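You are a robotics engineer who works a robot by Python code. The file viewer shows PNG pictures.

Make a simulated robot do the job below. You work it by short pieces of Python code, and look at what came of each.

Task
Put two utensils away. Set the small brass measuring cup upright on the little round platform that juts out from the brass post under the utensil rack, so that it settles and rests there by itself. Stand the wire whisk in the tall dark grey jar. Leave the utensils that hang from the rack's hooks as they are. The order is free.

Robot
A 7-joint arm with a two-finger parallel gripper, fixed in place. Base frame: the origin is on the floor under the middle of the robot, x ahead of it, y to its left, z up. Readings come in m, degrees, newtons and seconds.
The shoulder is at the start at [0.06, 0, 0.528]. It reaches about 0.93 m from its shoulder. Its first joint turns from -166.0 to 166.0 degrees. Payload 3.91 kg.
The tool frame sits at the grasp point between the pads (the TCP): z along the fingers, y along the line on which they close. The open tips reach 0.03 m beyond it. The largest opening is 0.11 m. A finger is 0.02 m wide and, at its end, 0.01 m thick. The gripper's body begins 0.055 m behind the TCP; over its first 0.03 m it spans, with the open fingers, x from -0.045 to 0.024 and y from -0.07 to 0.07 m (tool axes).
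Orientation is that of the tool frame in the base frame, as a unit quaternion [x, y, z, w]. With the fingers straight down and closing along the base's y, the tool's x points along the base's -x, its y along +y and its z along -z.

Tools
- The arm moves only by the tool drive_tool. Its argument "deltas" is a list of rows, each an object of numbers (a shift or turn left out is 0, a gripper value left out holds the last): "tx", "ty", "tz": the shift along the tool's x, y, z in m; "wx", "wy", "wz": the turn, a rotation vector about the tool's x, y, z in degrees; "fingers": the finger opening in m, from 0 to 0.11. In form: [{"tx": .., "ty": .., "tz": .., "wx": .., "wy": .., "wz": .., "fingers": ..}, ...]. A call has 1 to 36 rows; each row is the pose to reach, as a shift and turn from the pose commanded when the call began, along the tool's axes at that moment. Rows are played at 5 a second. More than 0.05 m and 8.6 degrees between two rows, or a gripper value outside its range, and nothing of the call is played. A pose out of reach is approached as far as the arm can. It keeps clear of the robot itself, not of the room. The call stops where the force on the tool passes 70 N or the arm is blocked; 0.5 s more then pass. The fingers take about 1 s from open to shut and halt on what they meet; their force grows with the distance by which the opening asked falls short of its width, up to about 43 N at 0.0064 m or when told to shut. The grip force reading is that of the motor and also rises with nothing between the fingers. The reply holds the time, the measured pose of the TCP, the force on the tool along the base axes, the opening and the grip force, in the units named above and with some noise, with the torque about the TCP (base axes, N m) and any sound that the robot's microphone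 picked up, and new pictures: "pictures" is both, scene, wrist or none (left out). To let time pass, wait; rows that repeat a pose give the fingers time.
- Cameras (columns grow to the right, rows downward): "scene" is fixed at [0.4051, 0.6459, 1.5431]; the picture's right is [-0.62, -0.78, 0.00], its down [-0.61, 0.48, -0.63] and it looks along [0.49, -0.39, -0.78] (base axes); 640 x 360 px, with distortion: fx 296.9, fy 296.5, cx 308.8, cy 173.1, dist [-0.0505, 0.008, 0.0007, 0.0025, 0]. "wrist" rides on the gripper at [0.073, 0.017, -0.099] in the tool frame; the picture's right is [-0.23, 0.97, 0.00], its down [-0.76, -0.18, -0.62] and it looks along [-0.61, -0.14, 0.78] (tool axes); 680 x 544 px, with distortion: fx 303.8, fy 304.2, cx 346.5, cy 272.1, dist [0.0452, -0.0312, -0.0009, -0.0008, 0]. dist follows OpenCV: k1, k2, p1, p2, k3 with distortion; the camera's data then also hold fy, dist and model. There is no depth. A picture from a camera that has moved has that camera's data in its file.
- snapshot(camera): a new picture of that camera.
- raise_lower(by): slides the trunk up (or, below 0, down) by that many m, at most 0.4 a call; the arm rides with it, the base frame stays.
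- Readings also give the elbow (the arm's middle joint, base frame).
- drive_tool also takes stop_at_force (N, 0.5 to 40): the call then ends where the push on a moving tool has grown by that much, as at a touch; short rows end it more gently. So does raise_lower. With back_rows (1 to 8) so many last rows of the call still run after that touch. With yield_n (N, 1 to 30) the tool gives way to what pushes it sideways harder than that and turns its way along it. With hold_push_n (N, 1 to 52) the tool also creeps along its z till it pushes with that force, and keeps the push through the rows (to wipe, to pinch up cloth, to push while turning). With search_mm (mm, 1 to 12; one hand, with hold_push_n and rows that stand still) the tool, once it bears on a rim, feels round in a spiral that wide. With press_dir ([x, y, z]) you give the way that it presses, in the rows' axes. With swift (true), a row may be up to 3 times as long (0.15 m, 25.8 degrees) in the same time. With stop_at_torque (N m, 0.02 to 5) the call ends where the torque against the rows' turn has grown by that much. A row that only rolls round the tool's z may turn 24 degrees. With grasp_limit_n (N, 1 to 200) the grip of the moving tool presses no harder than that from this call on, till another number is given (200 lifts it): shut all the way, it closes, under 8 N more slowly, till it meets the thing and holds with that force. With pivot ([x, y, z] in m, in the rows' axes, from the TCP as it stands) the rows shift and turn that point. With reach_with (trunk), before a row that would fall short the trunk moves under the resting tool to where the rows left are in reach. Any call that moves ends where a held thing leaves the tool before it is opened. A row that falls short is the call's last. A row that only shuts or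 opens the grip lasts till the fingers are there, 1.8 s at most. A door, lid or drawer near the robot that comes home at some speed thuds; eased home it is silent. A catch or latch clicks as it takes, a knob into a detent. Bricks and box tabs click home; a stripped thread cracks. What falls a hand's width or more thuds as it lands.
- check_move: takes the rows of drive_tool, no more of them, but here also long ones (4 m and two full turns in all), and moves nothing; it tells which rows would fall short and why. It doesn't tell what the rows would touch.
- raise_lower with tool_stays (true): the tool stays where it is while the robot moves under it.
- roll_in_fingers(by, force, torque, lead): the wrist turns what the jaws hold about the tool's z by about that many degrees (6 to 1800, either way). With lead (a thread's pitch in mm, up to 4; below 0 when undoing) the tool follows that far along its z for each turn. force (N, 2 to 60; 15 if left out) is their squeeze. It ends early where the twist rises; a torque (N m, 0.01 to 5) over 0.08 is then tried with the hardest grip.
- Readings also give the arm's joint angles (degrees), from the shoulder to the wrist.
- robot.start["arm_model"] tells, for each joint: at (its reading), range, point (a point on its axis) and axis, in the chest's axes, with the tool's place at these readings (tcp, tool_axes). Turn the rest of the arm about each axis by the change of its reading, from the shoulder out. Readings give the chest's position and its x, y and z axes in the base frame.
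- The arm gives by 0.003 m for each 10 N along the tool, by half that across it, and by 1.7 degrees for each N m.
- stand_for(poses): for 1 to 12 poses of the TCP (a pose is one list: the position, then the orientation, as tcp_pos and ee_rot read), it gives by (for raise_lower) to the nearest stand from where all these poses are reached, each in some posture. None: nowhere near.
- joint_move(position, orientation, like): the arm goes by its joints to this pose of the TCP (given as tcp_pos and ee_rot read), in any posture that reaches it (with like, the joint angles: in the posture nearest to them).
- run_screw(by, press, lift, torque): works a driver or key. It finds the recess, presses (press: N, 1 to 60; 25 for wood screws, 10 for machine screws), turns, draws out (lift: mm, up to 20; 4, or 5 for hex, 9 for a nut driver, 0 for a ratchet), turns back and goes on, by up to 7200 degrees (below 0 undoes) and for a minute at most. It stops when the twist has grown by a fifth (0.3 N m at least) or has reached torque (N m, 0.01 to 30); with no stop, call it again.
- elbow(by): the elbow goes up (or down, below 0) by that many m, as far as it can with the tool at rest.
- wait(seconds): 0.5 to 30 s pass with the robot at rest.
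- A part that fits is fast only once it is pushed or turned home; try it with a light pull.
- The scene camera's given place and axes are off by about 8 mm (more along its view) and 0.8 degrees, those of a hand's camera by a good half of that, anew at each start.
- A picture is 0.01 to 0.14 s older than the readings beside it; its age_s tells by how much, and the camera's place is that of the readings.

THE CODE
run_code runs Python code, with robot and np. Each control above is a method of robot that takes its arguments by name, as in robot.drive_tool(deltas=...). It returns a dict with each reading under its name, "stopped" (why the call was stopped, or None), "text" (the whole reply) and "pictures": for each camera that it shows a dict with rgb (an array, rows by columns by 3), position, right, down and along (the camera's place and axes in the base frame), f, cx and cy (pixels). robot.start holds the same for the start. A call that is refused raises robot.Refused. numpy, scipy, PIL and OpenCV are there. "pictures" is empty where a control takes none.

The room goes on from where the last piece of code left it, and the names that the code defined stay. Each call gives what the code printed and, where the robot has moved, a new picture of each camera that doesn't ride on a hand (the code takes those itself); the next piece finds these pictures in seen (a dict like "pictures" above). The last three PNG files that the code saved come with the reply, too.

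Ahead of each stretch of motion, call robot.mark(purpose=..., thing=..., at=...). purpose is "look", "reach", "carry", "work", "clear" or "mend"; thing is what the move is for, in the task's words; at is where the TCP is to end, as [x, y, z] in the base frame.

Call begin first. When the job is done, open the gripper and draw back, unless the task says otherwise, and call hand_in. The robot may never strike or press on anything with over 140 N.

Request:
begin()

```text
The code runs in /workdir/runs/start0.
t: 0.0
tcp_pos: [0.3353, -0.0378, 0.8315]
ee_rot: [-0.001, 1.0, -0.001, 0.0]
wrist_force: [0.1, 0.9, 0.8]
moment: [-0.02, 0.03, 0.01]
finger_gap: 0.1099
grasp_force: 0.2
joint angles: [12.4, -12.4, 3.1, 85.9, 0.7, 106.4, -9.1]
elbow: [0.0182, 0.0137, 0.9009]
trunk travel left (down, up): [-0.083, 0.107]
chest position: [0.0011, 0.0011, 0.5281]
chest axes: [[1.0, 0.0, -0.0004], [0.0, 1.0, -0.001], [0.0004, 0.001, 1.0]]
at 0 s; pictures: scene
```

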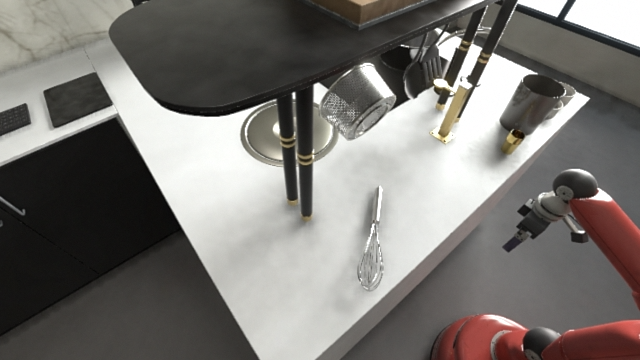

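```python
import cv2
from PIL import Image
print(robot.start.keys())
print(robot.start['text'])
print(robot.start['arm_model'])
s=robot.snapshot(camera='scene'); w=robot.snapshot(camera='wrist')
print(s['text'])
S0=s['pictures']['scene']; W0=w['pictures']['wrist']
for P in (S0,W0):
    print({k:v for k,v in P.items() if k!='rgb'})
Image.fromarray(S0['rgb']).resize((1920,1080),Image.LANCZOS).save('s0.png')
Image.fromarray(W0['rgb']).resize((1360,1088),Image.LANCZOS).save('w0.png')
Image.fromarray(S0['rgb'][20:180,400:620]).resize((220*7,160*7),Image.BICUBIC).save('s0c.png')
```

```text
dict_keys(['stopped', 'text', 't', 'tcp_pos', 'ee_rot', 'wrist_force', 'moment', 'finger_gap', 'grasp_force', 'joint angles', 'elbow', 'trunk travel left (down, up)', 'chest position', 'chest axes', 'pictures', 'arm_model'])
t: 0.0
tcp_pos: [0.3353, -0.0378, 0.8315]
ee_rot: [-0.001, 1.0, -0.001, 0.0]
wrist_force: [0.1, 0.9, 0.8]
moment: [-0.02, 0.03, 0.01]
finger_gap: 0.1099
grasp_force: 0.2
joint angles: [12.4, -12.4, 3.1, 85.9, 0.7, 106.4, -9.1]
elbow: [0.0182, 0.0137, 0.9009]
trunk travel left (down, up): [-0.083, 0.107]
chest position: [0.0011, 0.0011, 0.5281]
chest axes: [[1.0, 0.0, -0.0004], [0.0, 1.0, -0.001], [0.0004, 0.001, 1.0]]
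{'at': [12.4, -12.38, 3.14, 85.94, 0.7, 106.43, -9.14], 'range': [[-164.0, 164.0], [-84.0, 118.0], [-147.0, 147.0], [2.0, 147.0], [-164.0, 164.0], [-115.0, 115.0], [-172.0, 172.0]], 'point': [[0.0599, -0.0004, -0.1673], [0.0598, -0.0005, 0.0002], [0.0362, 0.0045, 0.1099], [0.0179, 0.0104, 0.3741], [0.1121, -0.0043, 0.4418], [0.3346, -0.0402, 0.5083], [0.3346, -0.0401, 0.4383]], 'axis': [[0.0004, 0.001, -1.0], [0.2147, 0.9767, 0.0011], [-0.2098, 0.0451, 0.9767], [0.1621, 0.9867, -0.0107], [0.9469, -0.1525, 0.283], [0.1587, 0.9873, 0.0011], [0.0003, 0.0011, -1.0]], 'slides': [False, False, False, False, False, False, False], 'tcp': [0.3347, -0.04, 0.3033], 'tool_axes': [[-1.0, -0.0002, -0.0003], [-0.0002, 1.0, 0.0011], [0.0003, 0.0011, -1.0]]}
taken
{'position': array([0.4051, 0.6459, 1.5431]), 'right': array([-0.6223, -0.7828,  0.    ]), 'down': array([-0.6095,  0.4846, -0.6274]), 'along': array([ 0.4911, -0.3905, -0.7787]), 'f': 296.9, 'cx': 308.8, 'cy': 173.1, 'fy': 296.5, 'dist': array([-0.0505,  0.008 ,  0.0007,  0.0025,  0.    ]), 'model': 'radial', 'age_s': 0.112}
{'position': array([ 0.2626, -0.0215,  0.9285]), 'right': array([ 0.2264,  0.9741, -0.0024]), 'down': array([ 0.7629, -0.1757,  0.6221]), 'along': array([ 0.6056, -0.1426, -0.7829]), 'f': 303.8, 'cx': 346.5, 'cy': 272.1, 'fy': 304.2, 'dist': array([ 0.0452, -0.0312, -0.0009, -0.0008,  0.    ]), 'model': 'radial', 'age_s': 0.019}
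at 0 s; pictures: s0.png, w0.png, s0c.png
```

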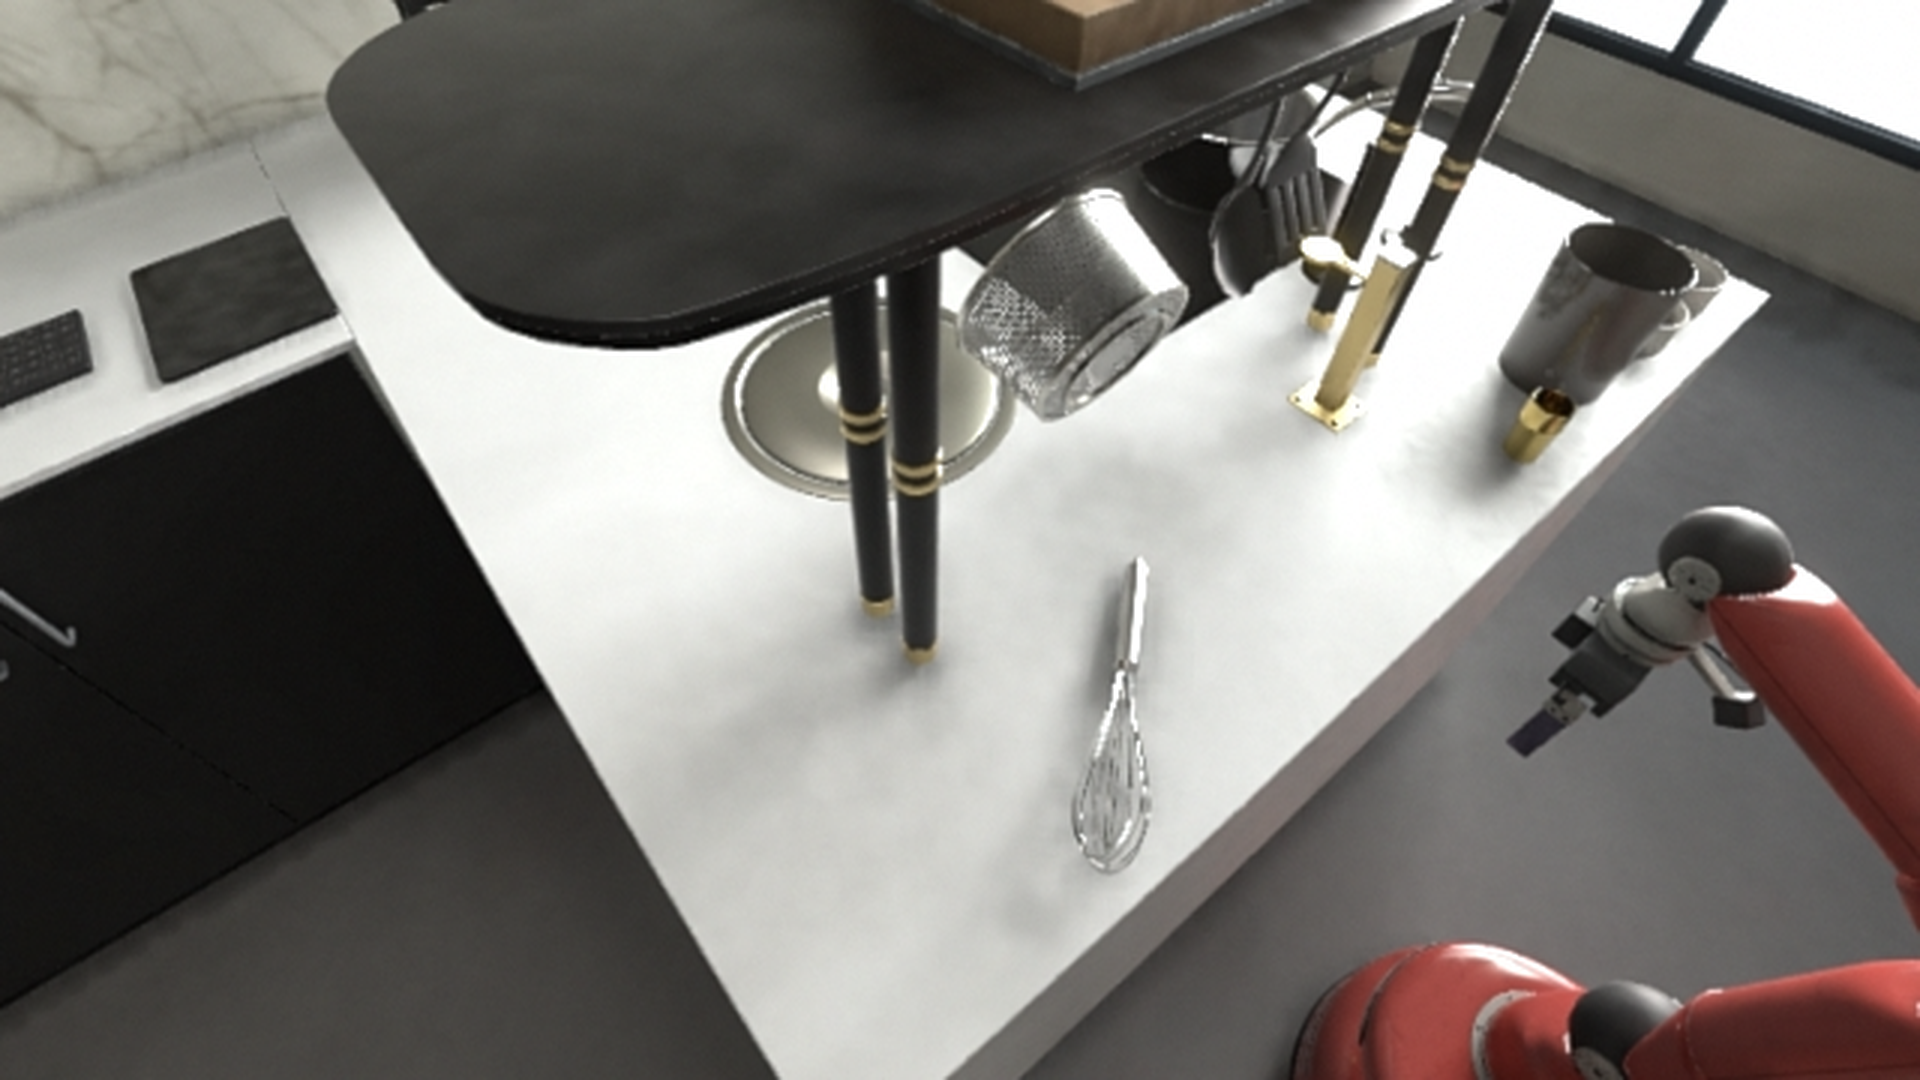

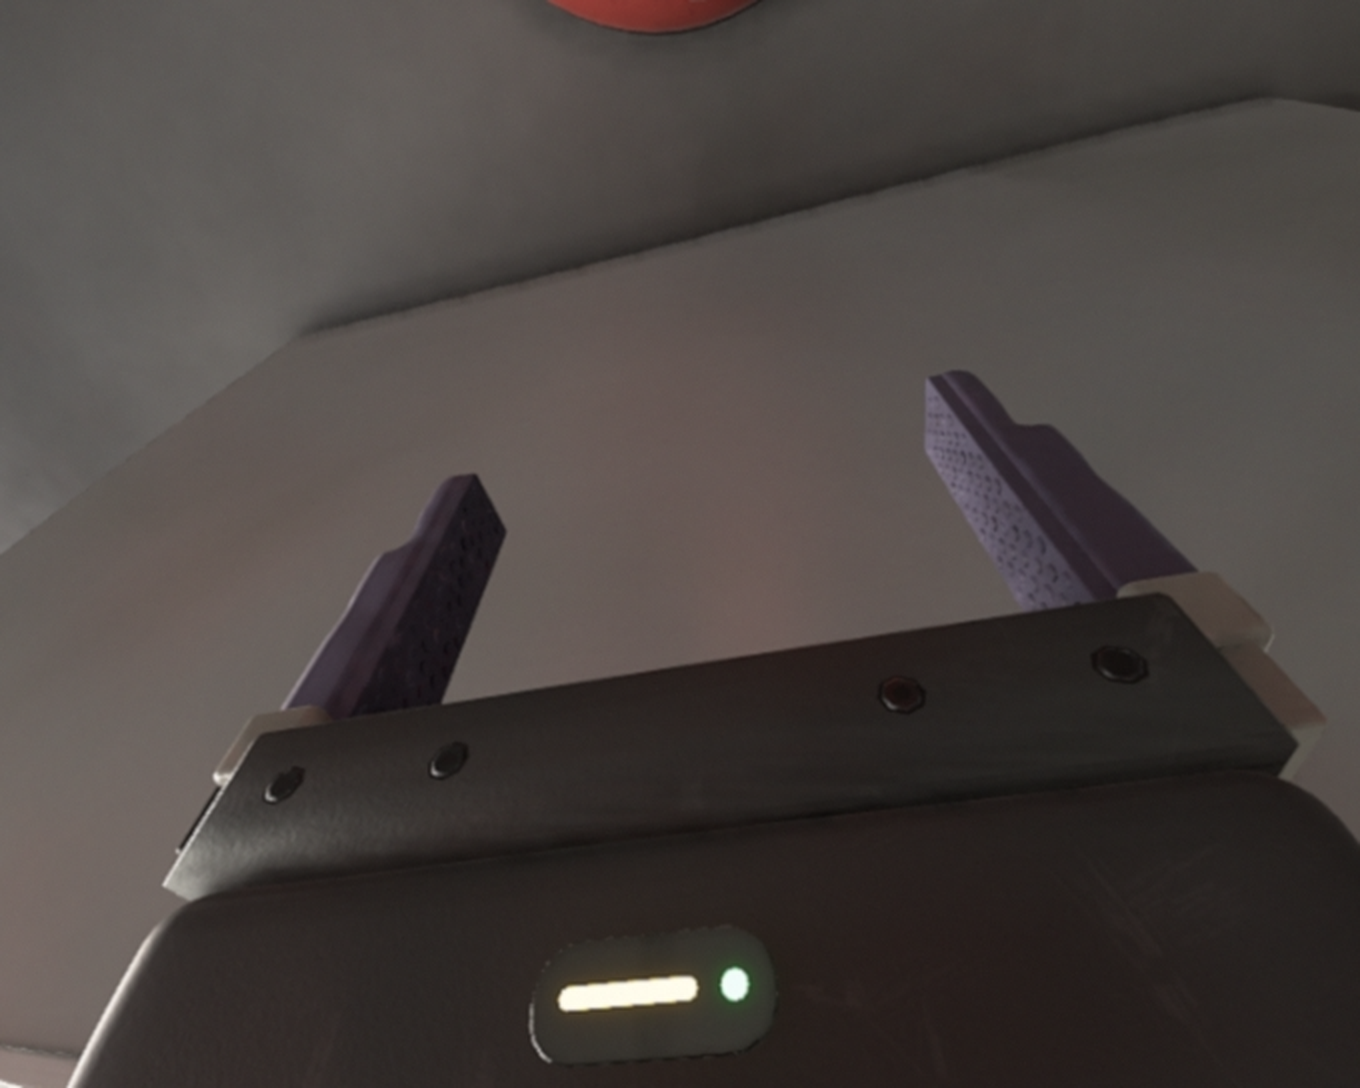

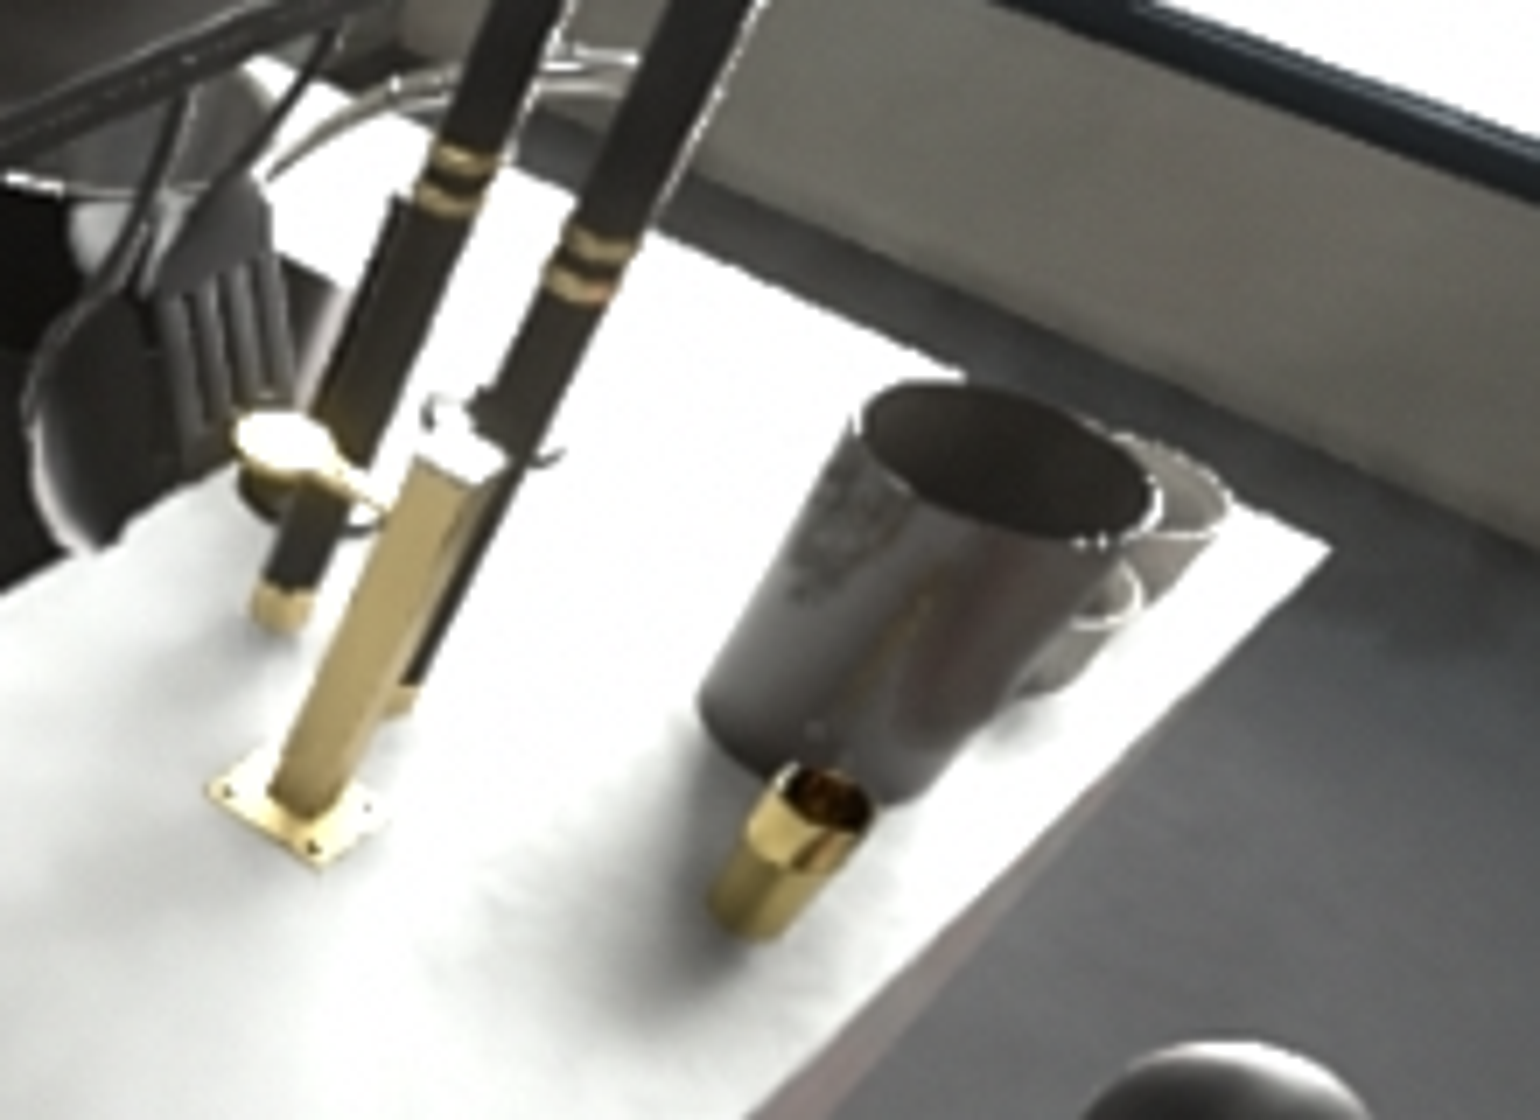

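```python
from scipy.spatial.transform import Rotation as R, Slerp
np.set_printoptions(precision=4,suppress=True)
def Kof(P): return np.array([[P['f'],0,P['cx']],[0,P.get('fy',P['f']),P['cy']],[0,0,1.]])
def Rof(P): return np.stack([P['right'],P['down'],P['along']],1)
def ray(P,u,v):
    n=cv2.undistortPointsIter(np.array([[[u,v]]],float),Kof(P),np.array(P['dist'],float),None,None,(3,100,1e-9))[0,0]
    d=Rof(P)@np.array([n[0],n[1],1]); return np.array(P['position']),d/np.linalg.norm(d)
def hit(P,u,v,val,ax=2):
    o,d=ray(P,u,v); return o+d*(val-o[ax])/d[ax]
def proj(P,X):
    X=np.atleast_2d(np.array(X,float)); c=(X-P['position'])@Rof(P)
    return cv2.projectPoints(c,np.zeros(3),np.zeros(3),Kof(P),np.array(P['dist'],float))[0][:,0]
def tri(obs):
    A=np.zeros((3,3));b=np.zeros(3)
    for P,u,v in obs:
        o,d=ray(P,u,v);M=np.eye(3)-np.outer(d,d);A+=M;b+=M@o
    X=np.linalg.solve(A,b)
    return X,[ (proj(P,X)[0]-[u,v]).round(1) for P,u,v in obs]
def up(u,v,k,u0=0,v0=0): return (u0+(u+.5)/k-.5, v0+(v+.5)/k-.5)
for p in [(300,337),(700,237),(1270,98)]:
    print('floor edge',hit(W0,*up(*p,2),0))
for xx in (0.5,0.52,0.55,0.58):
    print(xx,[hit(S0,*up(*p,3),xx,0) for p in [(945,1079),(1400,645),(1770,295)]], hit(W0,*up(30,1050,2),xx,0))
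```

```text
floor edge [ 0.4555 -0.6816  0.    ]
floor edge [ 0.4546 -0.059   0.    ]
floor edge [ 0.4583  0.6603 -0.    ]
0.5 [array([0.5   , 0.5445, 0.2908]), array([ 0.5   , -0.3442,  0.3847]), array([ 0.5   , -2.3164,  0.1327])] [ 0.5    -0.3503  0.8713]
0.52 [array([0.52  , 0.5232, 0.0269]), array([ 0.52  , -0.5529,  0.1406]), array([ 0.52  , -2.9407, -0.1645])] [ 0.52   -0.378   0.8665]
0.55 [array([ 0.55  ,  0.4911, -0.369 ]), array([ 0.55  , -0.8659, -0.2256]), array([ 0.55  , -3.8771, -0.6104])] [ 0.55   -0.4195  0.8593]
0.58 [array([ 0.58  ,  0.4591, -0.7649]), array([ 0.58  , -1.1789, -0.5917]), array([ 0.58  , -4.8136, -1.0563])] [ 0.58   -0.4611  0.852 ]
at 0 s; pictures: none, as the robot has not moved
```

```python
xx=0.456
print([hit(S0,*up(*p,3),xx,0) for p in [(945,1079),(1400,645),(1770,295)]], hit(W0,*up(30,1050,2),xx,0),hit(W0,*up(10,1083,2),xx,0))
print(hit(S0,*up(1770,295,3),-0.68,1))
print([hit(S0,*up(*p,3),0.665,1) for p in [(778,1079),(541,685),(355,345)]])
for z in (0.86,0.88,0.9):
    print(z)
    for n,p in dict(corner=(1770,295),edge1=(945,1079),edge2=(1400,645),left=(778,1079),left2=(355,345),wh_end=(1140,560),wh_neck=(1128,668),wh_tip=(1108,868),cup=(1523,448),jar=(1553,370),post=(1329,405),legL1=(920,655),legL2=(877,606),legR1=(1368,360),legR2=(1320,325)).items():
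        print('  ',n,hit(S0,*up(*p,3),z))
print(proj(S0,[[0.3353,-0.0378+0.06,0.80],[0.3353,-0.0378-0.06,0.80]])*3)
```

```text
[array([0.456 , 0.5915, 0.8714]), array([0.456 , 0.1148, 0.9218]), array([ 0.456 , -0.9429,  0.7866])] [ 0.456  -0.2893  0.8819] [ 0.456  -0.2921  0.8938]
[ 0.4476 -0.68    0.9118]
[array([0.4771, 0.665 , 1.1338]), array([0.682 , 0.665 , 1.1617]), array([1.0882, 0.665 , 1.1092])]
0.86
   corner [ 0.4511 -0.7888  0.86  ]
   edge1 [0.4569 0.5906 0.86  ]
   edge2 [0.4611 0.062  0.86  ]
   left [0.5252 0.6778 0.86  ]
   left2 [1.4807 0.676  0.86  ]
   wh_end [0.672  0.1752 0.86  ]
   wh_neck [0.5979 0.2696 0.86  ]
   wh_tip [0.4877 0.4067 0.86  ]
   cup [ 0.5165 -0.2598  0.86  ]
   jar [ 0.5587 -0.4095  0.86  ]
   post [ 0.6877 -0.1481  0.86  ]
   legL1 [0.7209 0.4032 0.86  ]
   legL2 [0.7857 0.4022 0.86  ]
   legR1 [ 0.7048 -0.2489  0.86  ]
   legR2 [ 0.7787 -0.258   0.86  ]
0.88
   corner [ 0.4497 -0.7468  0.88  ]
   edge1 [0.4553 0.5922 0.88  ]
   edge2 [0.4594 0.0791 0.88  ]
   left [0.5217 0.6768 0.88  ]
   left2 [1.4492 0.6751 0.88  ]
   wh_end [0.6642 0.189  0.88  ]
   wh_neck [0.5923 0.2806 0.88  ]
   wh_tip [0.4853 0.4137 0.88  ]
   cup [ 0.5132 -0.2333  0.88  ]
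   jar [ 0.5542 -0.3786  0.88  ]
   post [ 0.6794 -0.1248  0.88  ]
   legL1 [0.7116 0.4103 0.88  ]
   legL2 [0.7746 0.4093 0.88  ]
   legR1 [ 0.696  -0.2227  0.88  ]
   legR2 [ 0.7677 -0.2315  0.88  ]
0.9
   corner [ 0.4484 -0.7048  0.9   ]
   edge1 [0.4538 0.5938 0.9   ]
   edge2 [0.4578 0.0962 0.9   ]
   left [0.5182 0.6759 0.9   ]
   left2 [1.4177 0.6742 0.9   ]
   wh_end [0.6564 0.2027 0.9   ]
   wh_neck [0.5866 0.2917 0.9   ]
   wh_tip [0.4829 0.4207 0.9   ]
   cup [ 0.51   -0.2068  0.9   ]
   jar [ 0.5497 -0.3477  0.9   ]
   post [ 0.6712 -0.1016  0.9   ]
   legL1 [0.7024 0.4174 0.9   ]
   legL2 [0.7634 0.4164 0.9   ]
   legR1 [ 0.6872 -0.1965  0.9   ]
   legR2 [ 0.7568 -0.2051  0.9   ]
[[1516.2471  747.9825]
 [1579.777   674.1011]]
at 0 s; pictures: none, as the robot has not moved
```

```python
def avg(cam,n=6):
    Ps=[robot.snapshot(camera=cam)['pictures'][cam] for _ in range(n)]
    P=dict(Ps[-1]); P['rgb']=np.mean([p['rgb'].astype(float) for p in Ps],0).round().astype(np.uint8)
    for k in ('position','right','down','along'): P[k]=np.mean([p[k] for p in Ps],0)
    return P
def crop(P,u0,v0,u1,v1,k,name,gamma=1.0,pts=None):
    im=P['rgb'][v0:v1,u0:u1]
    im=(255*(im/255.)**gamma).astype(np.uint8)
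    im=cv2.resize(im,None,fx=k,fy=k,interpolation=cv2.INTER_CUBIC)
    if pts is not None:
        for q in proj(P,pts):
            cv2.circle(im,(int(round((q[0]-u0+.5)*k-.5)),int(round((q[1]-v0+.5)*k-.5))),2,(255,0,0),-1)
    Image.fromarray(im).save(name)
def above(P,u,v,xy):
    o,d=ray(P,u,v); t=((np.array(xy)-o[:2])@d[:2])/(d[:2]@d[:2]); return o+t*d
ZC=0.91
post=hit(S0,*up(305,800,7,400,20),ZC); print('post',post, above(S0,*up(460,455,7,400,20),post[:2]))
cup=hit(S0,*up(750,908,7,400,20),ZC); print('cup',cup, above(S0,*up(825,797,7,400,20),cup[:2]))
jar=hit(S0,*up(822,730,7,400,20),ZC); print('jar',jar, above(S0,*up(1005,462,7,400,20),jar[:2]))
for z in (1.0,1.03,1.06,1.09): print('plat',hit(S0,*up(282,440,7,400,20),z))
for z in (1.25,1.3,1.35,1.4): print('shelf',[hit(S0,*up(*p,3),z) for p in [(760,300),(1460,0),(460,290),(330,110),(440,0)]])
crop(S0,330,170,420,300,9,'a.png')
crop(S0,300,0,540,160,7,'b.png',0.7)
```

```text
post [ 0.6683 -0.0942  0.91  ] [ 0.6707 -0.0933  1.0883]
cup [ 0.5089 -0.1909  0.91  ] [ 0.5109 -0.1906  0.9738]
jar [ 0.5461 -0.3273  0.91  ] [ 0.5476 -0.3271  1.056 ]
plat [ 0.779  -0.1813  1.    ]
plat [ 0.7584 -0.1356  1.03  ]
plat [ 0.7377 -0.0899  1.06  ]
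plat [ 0.7171 -0.0442  1.09  ]
shelf [array([0.7635, 0.4749, 1.25  ]), array([ 0.7546, -0.2083,  1.25  ]), array([0.8768, 0.5987, 1.25  ]), array([1.1514, 0.599 , 1.25  ]), array([1.2992, 0.4698, 1.25  ])]
shelf [array([0.7023, 0.5041, 1.3   ]), array([ 0.6949, -0.0625,  1.3   ]), array([0.7963, 0.6067, 1.3   ]), array([1.0241, 0.607 , 1.3   ]), array([1.1467, 0.4998, 1.3   ])]
shelf [array([0.6412, 0.5332, 1.35  ]), array([0.6353, 0.0832, 1.35  ]), array([0.7159, 0.6148, 1.35  ]), array([0.8968, 0.615 , 1.35  ]), array([0.9942, 0.5299, 1.35  ])]
shelf [array([0.5801, 0.5624, 1.4   ]), array([0.5757, 0.2289, 1.4   ]), array([0.6354, 0.6228, 1.4   ]), array([0.7695, 0.623 , 1.4   ]), array([0.8416, 0.5599, 1.4   ])]
at 0 s; pictures: a.png, b.png
```

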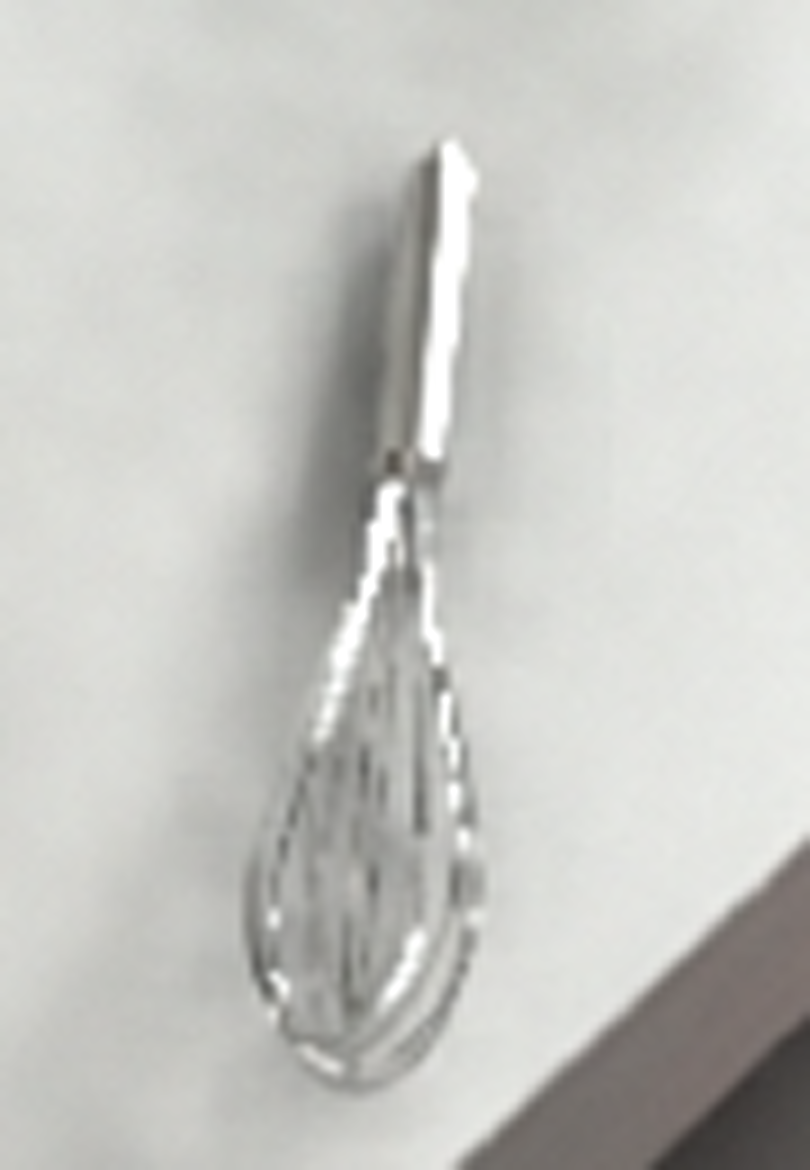

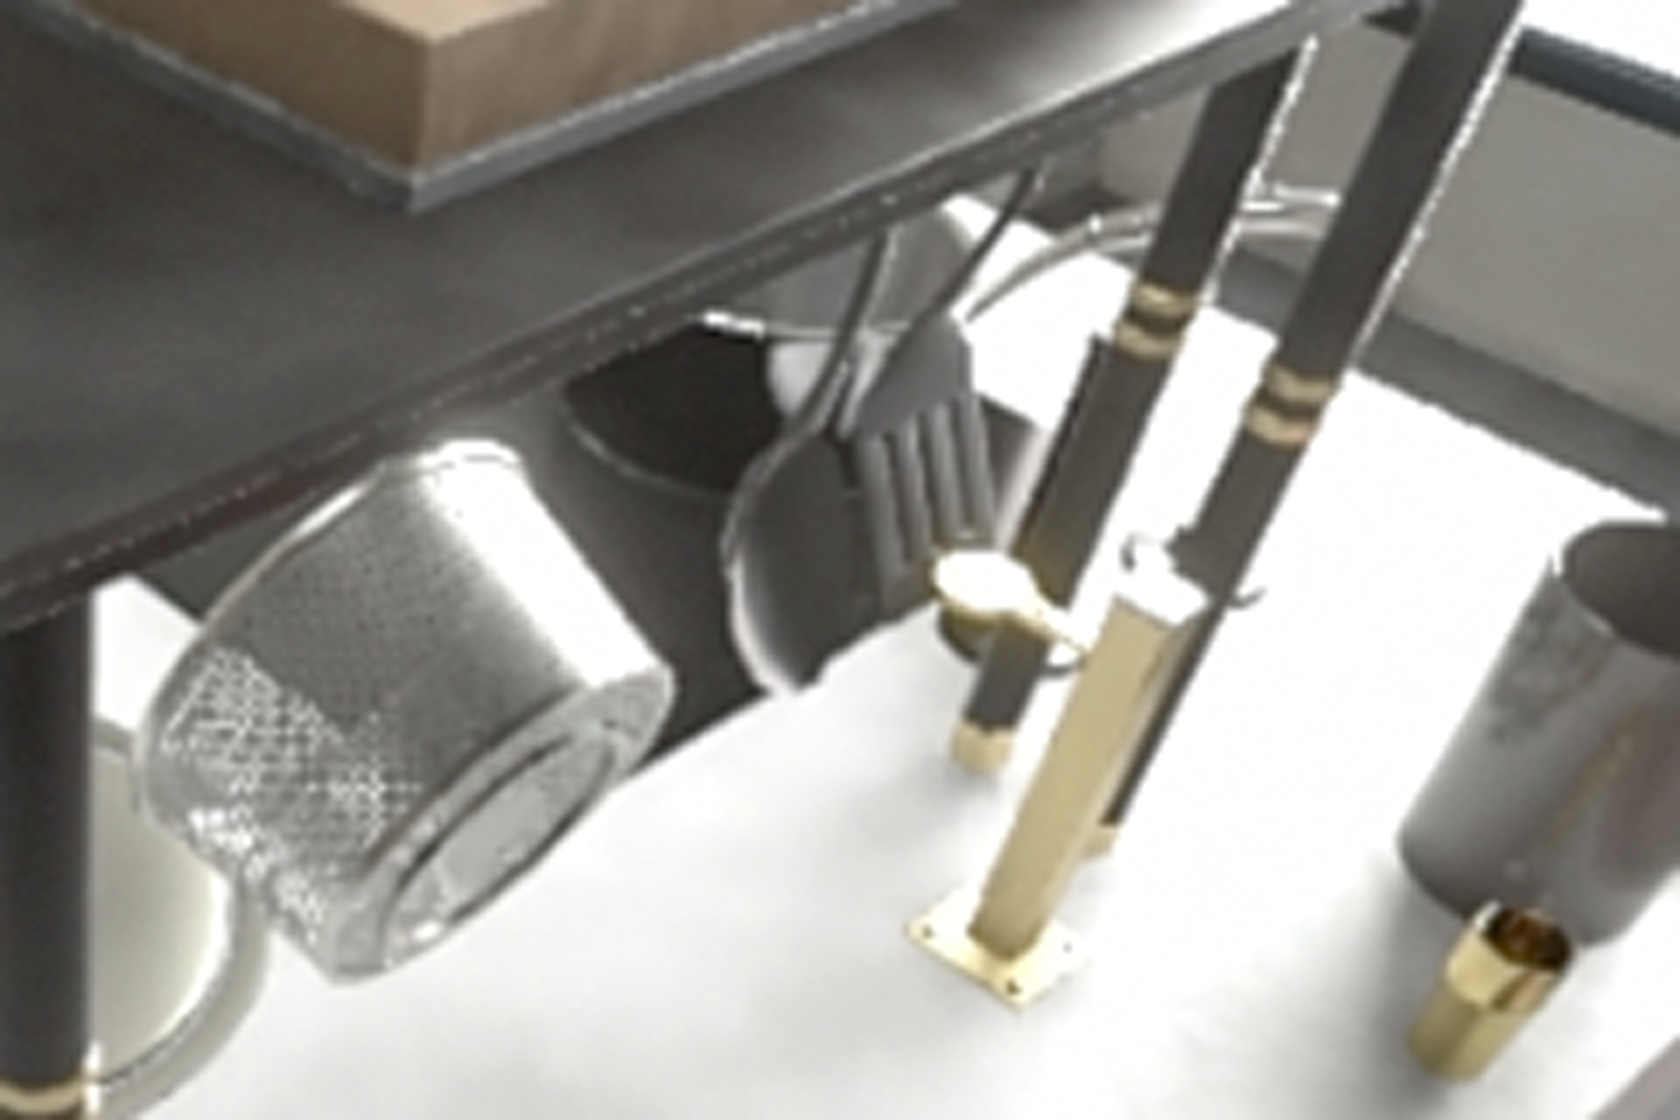

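```python
from scipy.optimize import least_squares
AM=robot.start['arm_model']; AT=np.array(AM['at']); RNG=np.array(AM['range']); PT=np.array(AM['point']); AX=np.array(AM['axis']); AX/=np.linalg.norm(AX,axis=1)[:,None]
def fk(q,cz=0.635,full=False):
    Rm=np.eye(3);t=np.zeros(3);pts=[]
    for i in range(7):
        pts.append(Rm@PT[i]+t)
        Ri=R.from_rotvec(AX[i]*np.radians(q[i]-AT[i])).as_matrix()
        t=t+Rm@(PT[i]-Ri@PT[i]);Rm=Rm@Ri
    c=np.array([0.0011,0.0011,cz])
    p=Rm@np.array(AM['tcp'])+t+c; Ro=Rm@np.array(AM['tool_axes']).T
    return (p,Ro,np.array(pts)+c) if full else (p,Ro)
def ik(p,Ro,q0,cz=0.635,wq=2e-5):
    def f(q):
        a,b=fk(q,cz); return np.r_[a-p,0.3*R.from_matrix(b@Ro.T).as_rotvec(),wq*(q-q0)]
    r=least_squares(f,np.clip(q0,RNG[:,0]+.1,RNG[:,1]-.1),bounds=(RNG[:,0],RNG[:,1]))
    return r.x,np.linalg.norm(r.fun[:6])
for j4 in (2,10,20,30,40):
    _,_,pp=fk([0,0,0,j4,0,0,0],full=True); print(j4,np.linalg.norm(pp[5]-pp[1]))
def unit(v): v=np.array(v,float); return v/np.linalg.norm(v)
def Rside(yaw,pitch,roll=0):
    y,p=np.radians([yaw,pitch]); z=np.array([np.cos(y)*np.cos(p),np.sin(y)*np.cos(p),-np.sin(p)])
    x=np.array([np.cos(y)*np.sin(p),np.sin(y)*np.sin(p),np.cos(p)])
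    return np.stack([x,np.cross(z,x),z],1)@R.from_euler('z',roll,degrees=True).as_matrix()
E=hit(S0,*up(448,150,9,330,170),ZC+0.01); N=hit(S0,*up(413,470,9,330,170),ZC+0.019); T=hit(S0,*up(352,1085,9,330,170),ZC+0.034)
print(E,N,T,np.linalg.norm(N-E),np.linalg.norm(T-E))
def Rwh(a,alpha,beta):
    x=unit(a); z=unit(np.array([0,0,-1.])+x*x[2]); Ro=np.stack([x,np.cross(z,x),z],1)
    return Ro@R.from_euler('XY',[-beta,-alpha],degrees=True).as_matrix()
a=unit(T-E)
for al in (0,10,20):
  for be in (15,20,25,30):
    Ro=Rwh(a,al,be); p=N-0.012*a-0.02*Ro[:,2]
    q,e=ik(p,Ro,np.array([-30,35,0,20,0,90,90.]))
    print(al,be,Ro[:,2],q.round(),round(e,4), robot.stand_for(poses=[list(p)+list(R.from_matrix(Ro).as_quat())])['text'])
```

```text
2 0.7212705370879715
10 0.7239426645509548
20 0.7223309494496712
30 0.7152306190570293
40 0.7026959760265237
[0.6493 0.2169 0.92  ] [0.5798 0.307  0.929 ] [0.4765 0.4382 0.944 ] 0.11408868635183397 0.28179869246899575
0 15 [ 0.1533  0.2242 -0.9624] [-26.  41.   6.  12.   3. 110.  84.] 0.022 by: None
0 20 [ 0.2202  0.2736 -0.9363] [-26.  41.   5.  12.   4. 107.  84.] 0.007 by: None
0 25 [ 0.2855  0.321  -0.903 ] [-25.  31.   4.  31.   7.  94.  83.] 0.0 by: None
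0 30 [ 0.3486  0.366  -0.8629] [-24.  24.   3.  44.   8.  83.  81.] 0.0 by: None
10 15 [ 0.2575  0.0844 -0.9626] [-31.  41.  -1.  12.  -3. 110.  83.] 0.0185 by: None
10 20 [ 0.3234  0.1332 -0.9368] [-31.  40.  -1.  12.  -2. 107.  84.] 0.0037 by: None
10 25 [ 0.3877  0.1798 -0.9041] [-30.  29.  -0.  34.  -2.  91.  85.] 0.0 by: None
10 30 [ 0.4498  0.2241 -0.8646] [-30.  23.   0.  46.  -2.  81.  86.] 0.0 by: None
20 15 [ 0.3539 -0.0579 -0.9335] [-36.  41.  -6.  12. -10. 109.  82.] 0.0141 by: None
20 20 [ 0.4168 -0.0114 -0.9089] [-36.  40.  -6.  14.  -9. 105.  84.] 0.0001 by: None
20 25 [ 0.4781  0.0331 -0.8777] [-36.  28.  -4.  37. -12.  89.  88.] 0.0 by: None
20 30 [ 0.5374  0.0754 -0.84  ] [-36.  23.  -3.  48. -13.  80.  91.] 0.0 by: None
at 0 s; pictures: scene
```

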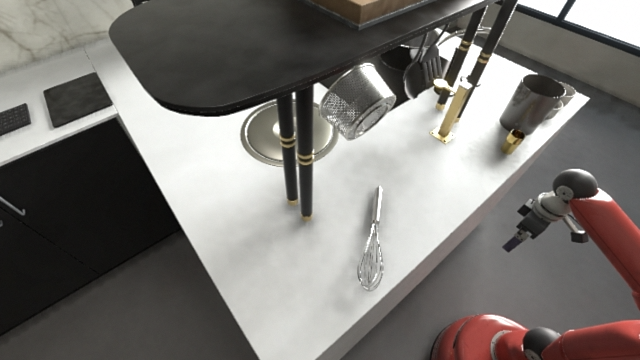

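```python
def pose_of(r): return np.array(r['tcp_pos']),R.from_quat(r['ee_rot']).as_matrix()
def row(p0,R0,p,Ro,f=None):
    t=R0.T@(np.array(p)-p0); w=R.from_matrix(R0.T@Ro).as_rotvec(degrees=True)
    d=dict(tx=t[0],ty=t[1],tz=t[2],wx=w[0],wy=w[1],wz=w[2]); d={k:float(v) for k,v in d.items()}
    if f is not None: d['fingers']=float(f)
    return d
def pq(p,Ro): return [float(v) for v in list(p)+list(R.from_matrix(Ro).as_quat())]
p0,R0=pose_of(robot.start)
print(robot.stand_for(poses=[pq(p0,R0)])['text'])
for al,be in ((10,25),(10,30),(10,35),(10,40),(10,50)):
    Ro=Rwh(a,al,be); p=N-0.012*a-0.02*Ro[:,2]
    print(al,be,robot.stand_for(poses=[pq(p,Ro)])['text'])
    print(robot.check_move(deltas=[row(p0,R0,p,Ro)])['text'])
for yaw,pit,roll in ((0,10,0),(-30,10,0),(-30,10,180),(-30,0,0),(20,10,0)):
    Ro=Rside(yaw,pit,roll); p=np.array([0.735,-0.09,1.105])-0.015*Ro[:,2]
    print(yaw,pit,roll,robot.stand_for(poses=[pq(p,Ro)])['text'],ik(p,Ro,np.array([0,35,0,20,0,50,170.-roll])))
    print(robot.check_move(deltas=[row(p0,R0,p,Ro)])['text'])
```

```text
by: 0.0
10 25 by: None
would fall short: row 1 (row 1: joint 6 at its end (1 is at the shoulder); short by 0.109 m and 15.0 degrees; the last pose is in reach with the trunk moved by 0.1 m; with reach_with the robot looks for a place from which the rows are in reach)
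10 30 by: None
would fall short: row 1 (row 1: joint 6 at its end (1 is at the shoulder); short by 0.087 m and 13.0 degrees; the last pose is in reach with the trunk moved by 0.1 m; with reach_with the robot looks for a place from which the rows are in reach)
10 35 by: 0.1
would fall short: row 1 (row 1: the arm is stretched; short by 0.058 m and 9.0 degrees; the last pose is in reach with the trunk moved by 0.05 m; with reach_with the robot looks for a place from which the rows are in reach)
10 40 by: 0.1
would fall short: row 1 (row 1: the arm is stretched; short by 0.023 m and 4.0 degrees; the last pose is in reach with the trunk moved by 0.1 m; with reach_with the robot looks for a place from which the rows are in reach)
10 50 by: 0.1
every row is in reach
0 10 0 by: None (array([ 14.2021,  19.7944,   5.3435,  47.5526,  15.6099,  34.1575,
       163.5154]), np.float64(1.3749838793841862e-05))
would fall short: row 1 (row 1: the arm is stretched; short by 0.055 m and 20.0 degrees; the last pose is in reach with the trunk moved by 0.1 m; with reach_with the robot looks for a place from which the rows are in reach)
-30 10 0 by: None (array([ -28.9563,   54.7539, -126.3756,   49.2457,   89.7709,   57.342 ,
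        172.    ]), np.float64(0.01806119795709854))
would fall short: row 1 (row 1: the arm is stretched; short by 0.211 m and 69.0 degrees; the last pose is in reach with the trunk moved by 0.1 m; with reach_with the robot looks for a place from which the rows are in reach)
-30 10 180 by: None (array([-14.6201,  26.2184, -27.4521,  39.3983, -24.5476,  44.0554,
        33.7204]), np.float64(2.317626858930922e-05))
would fall short: row 1 (row 1: the arm is stretched; short by 0.14 m and 24.0 degrees; the last pose is in reach with the trunk moved by 0.1 m; with reach_with the robot looks for a place from which the rows are in reach)
-30 0 0 by: 0.1 (array([ -34.2244,   55.5776, -121.2323,   54.9071,   83.6708,   42.9219,
        172.    ]), np.float64(0.0004542068379224693))
would fall short: row 1 (row 1: the arm is stretched; short by 0.102 m and 33.0 degrees; the last pose is in reach with the trunk moved by 0.05 m; with reach_with the robot looks for a place from which the rows are in reach)
20 10 0 by: None (array([ 28.1887,  29.4406,  23.4122,  33.1567,  32.1353,  50.7638,
       140.9587]), np.float64(2.2877044769753536e-05))
would fall short: row 1 (row 1: joint 6 at its end (1 is at the shoulder); short by 0.359 m and 123.0 degrees; the last pose is in reach with the trunk moved by 0.1 m; with reach_with the robot looks for a place from which the rows are in reach)
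at 0 s; pictures: scene
```

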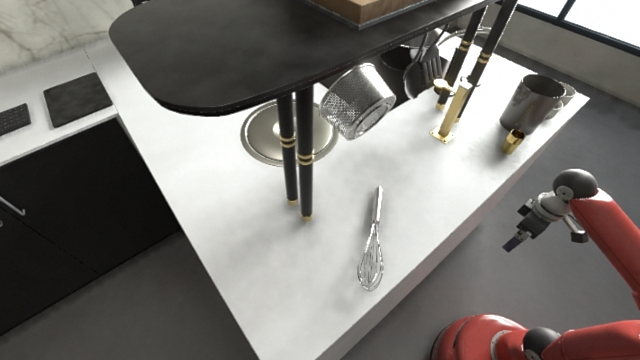

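```python
SA=avg('scene',10)
crop(SA,395,50,505,150,14,'a.png',1.6)
crop(SA,490,65,600,165,12,'b.png',0.9)
cs=[hit(S0,*up(*p,7,400,20),ZC+0.003) for p in [(207,790),(322,868)]]; print(cs, np.degrees(np.arctan2(*(cs[0]-cs[1])[[1,0]])))
cs=[hit(S0,*up(*p,7,400,20),ZC+0.004) for p in [(227,792),(313,848),(367,806)]]; print(cs, np.degrees(np.arctan2(*(cs[0]-cs[1])[[1,0]])), np.degrees(np.arctan2(*(cs[2]-cs[1])[[1,0]])))
for xx in (0.69,0.72,0.755,0.79):
    print(xx,[hit(S0,*up(*p,7,300,0),xx,0) for p in [(790,695),(950,590),(350,975),(675,680)]])
```

```text
[array([ 0.698 , -0.0615,  0.913 ]), array([ 0.6372, -0.0609,  0.913 ])] -0.5495996142712032
[array([ 0.6912, -0.0663,  0.914 ]), array([ 0.6465, -0.0669,  0.914 ]), array([ 0.6473, -0.1081,  0.914 ])] 0.8000825927889903 -88.92175399703845
0.69 [array([0.69  , 0.1195, 1.1286]), array([0.69  , 0.0364, 1.1339]), array([0.69  , 0.3143, 1.1205]), array([0.69  , 0.1885, 1.1661])]
0.72 [array([0.72 , 0.064, 1.085]), array([ 0.72  , -0.0278,  1.0908]), array([0.72  , 0.2794, 1.076 ]), array([0.72  , 0.1403, 1.1264])]
0.755 [array([ 0.755 , -0.0006,  1.0341]), array([ 0.755 , -0.1027,  1.0405]), array([0.755 , 0.2387, 1.0241]), array([0.755 , 0.0842, 1.0801])]
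0.79 [array([ 0.79  , -0.0653,  0.9832]), array([ 0.79  , -0.1775,  0.9903]), array([0.79  , 0.1979, 0.9722]), array([0.79  , 0.028 , 1.0338])]
at 0 s; pictures: a.png, b.png
```

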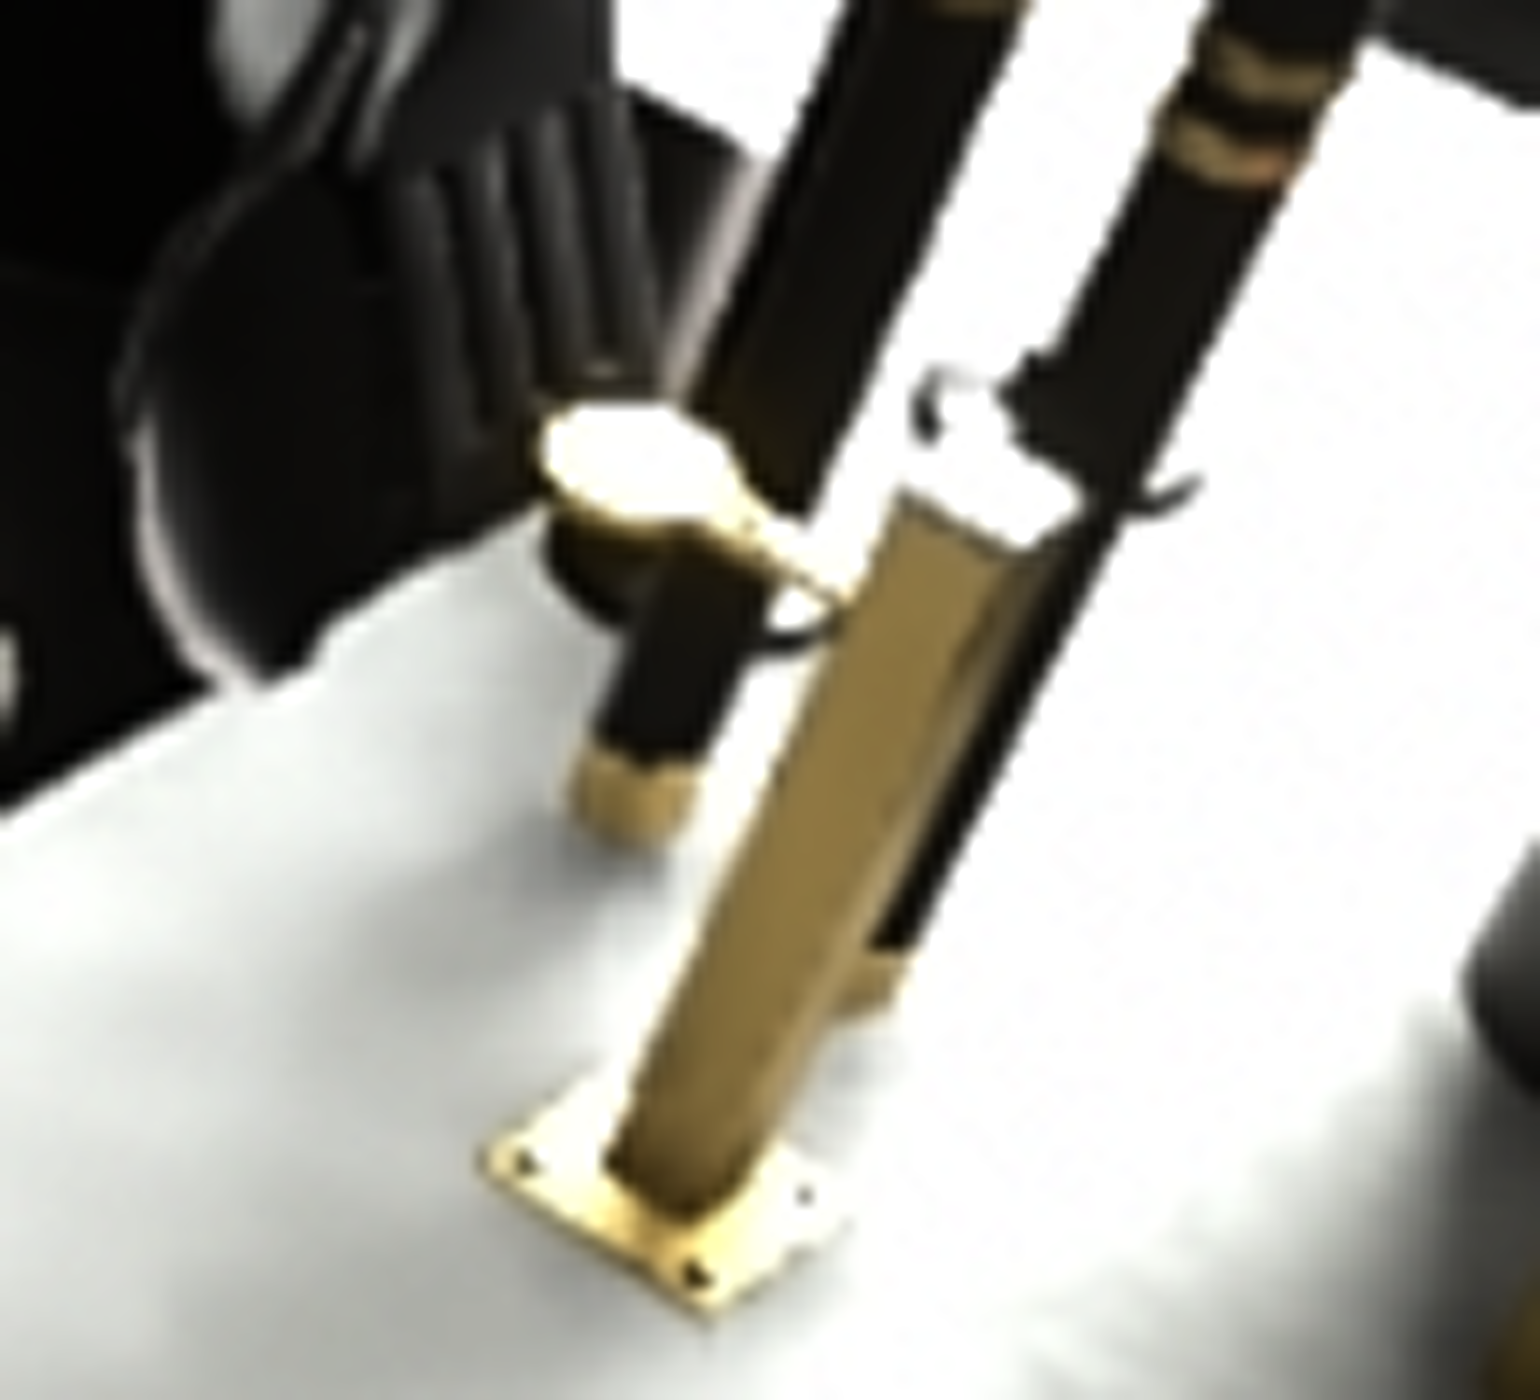

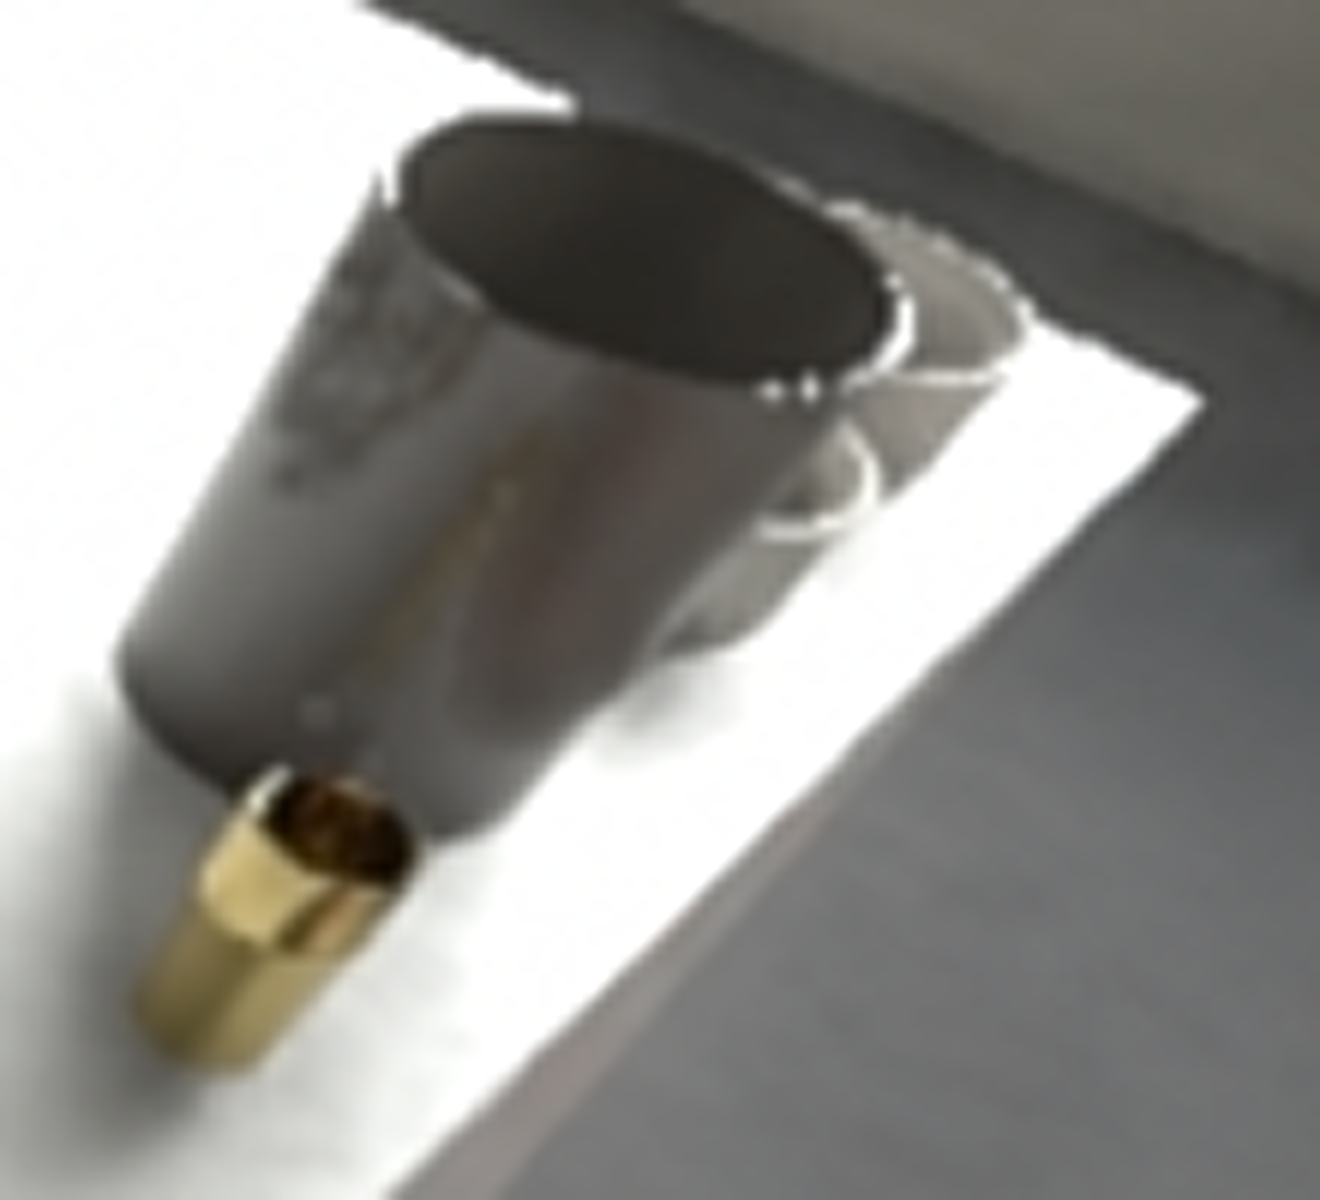

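```python
WA0=avg('wrist',4)
robot.mark(purpose='reach',thing='wire whisk',at=[0.577,0.293,0.947])
r=robot.raise_lower(by=0.105); print(r['text'])
W1=avg('wrist',4); S1=avg('scene',4); LOG=[(robot.start,WA0,SA),(r,W1,S1)]
crop(W1,0,0,680,544,2,'a.png',0.8)
crop(S1,480,140,640,280,9,'b.png',0.7)
```

```text
t: 1.9
tcp_pos: [0.3353, -0.0381, 0.9353]
ee_rot: [-0.001, 1.0, -0.001, 0.0]
wrist_force: [0.0, -0.6, 0.2]
moment: [0.0, -0.01, -0.04]
finger_gap: 0.1099
grasp_force: 0.0
joint angles: [12.8, -12.4, 3.4, 86.0, 0.7, 106.4, -9.2]
elbow: [0.0199, 0.0127, 1.0059]
trunk travel left (down, up): [-0.188, 0.002]
chest position: [0.0, 0.0008, 0.6328]
chest axes: [[1.0, 0.0, -0.0004], [0.0, 1.0, -0.001], [0.0004, 0.001, 1.0]]
at 2 s; pictures: scene, a.png, b.png
```

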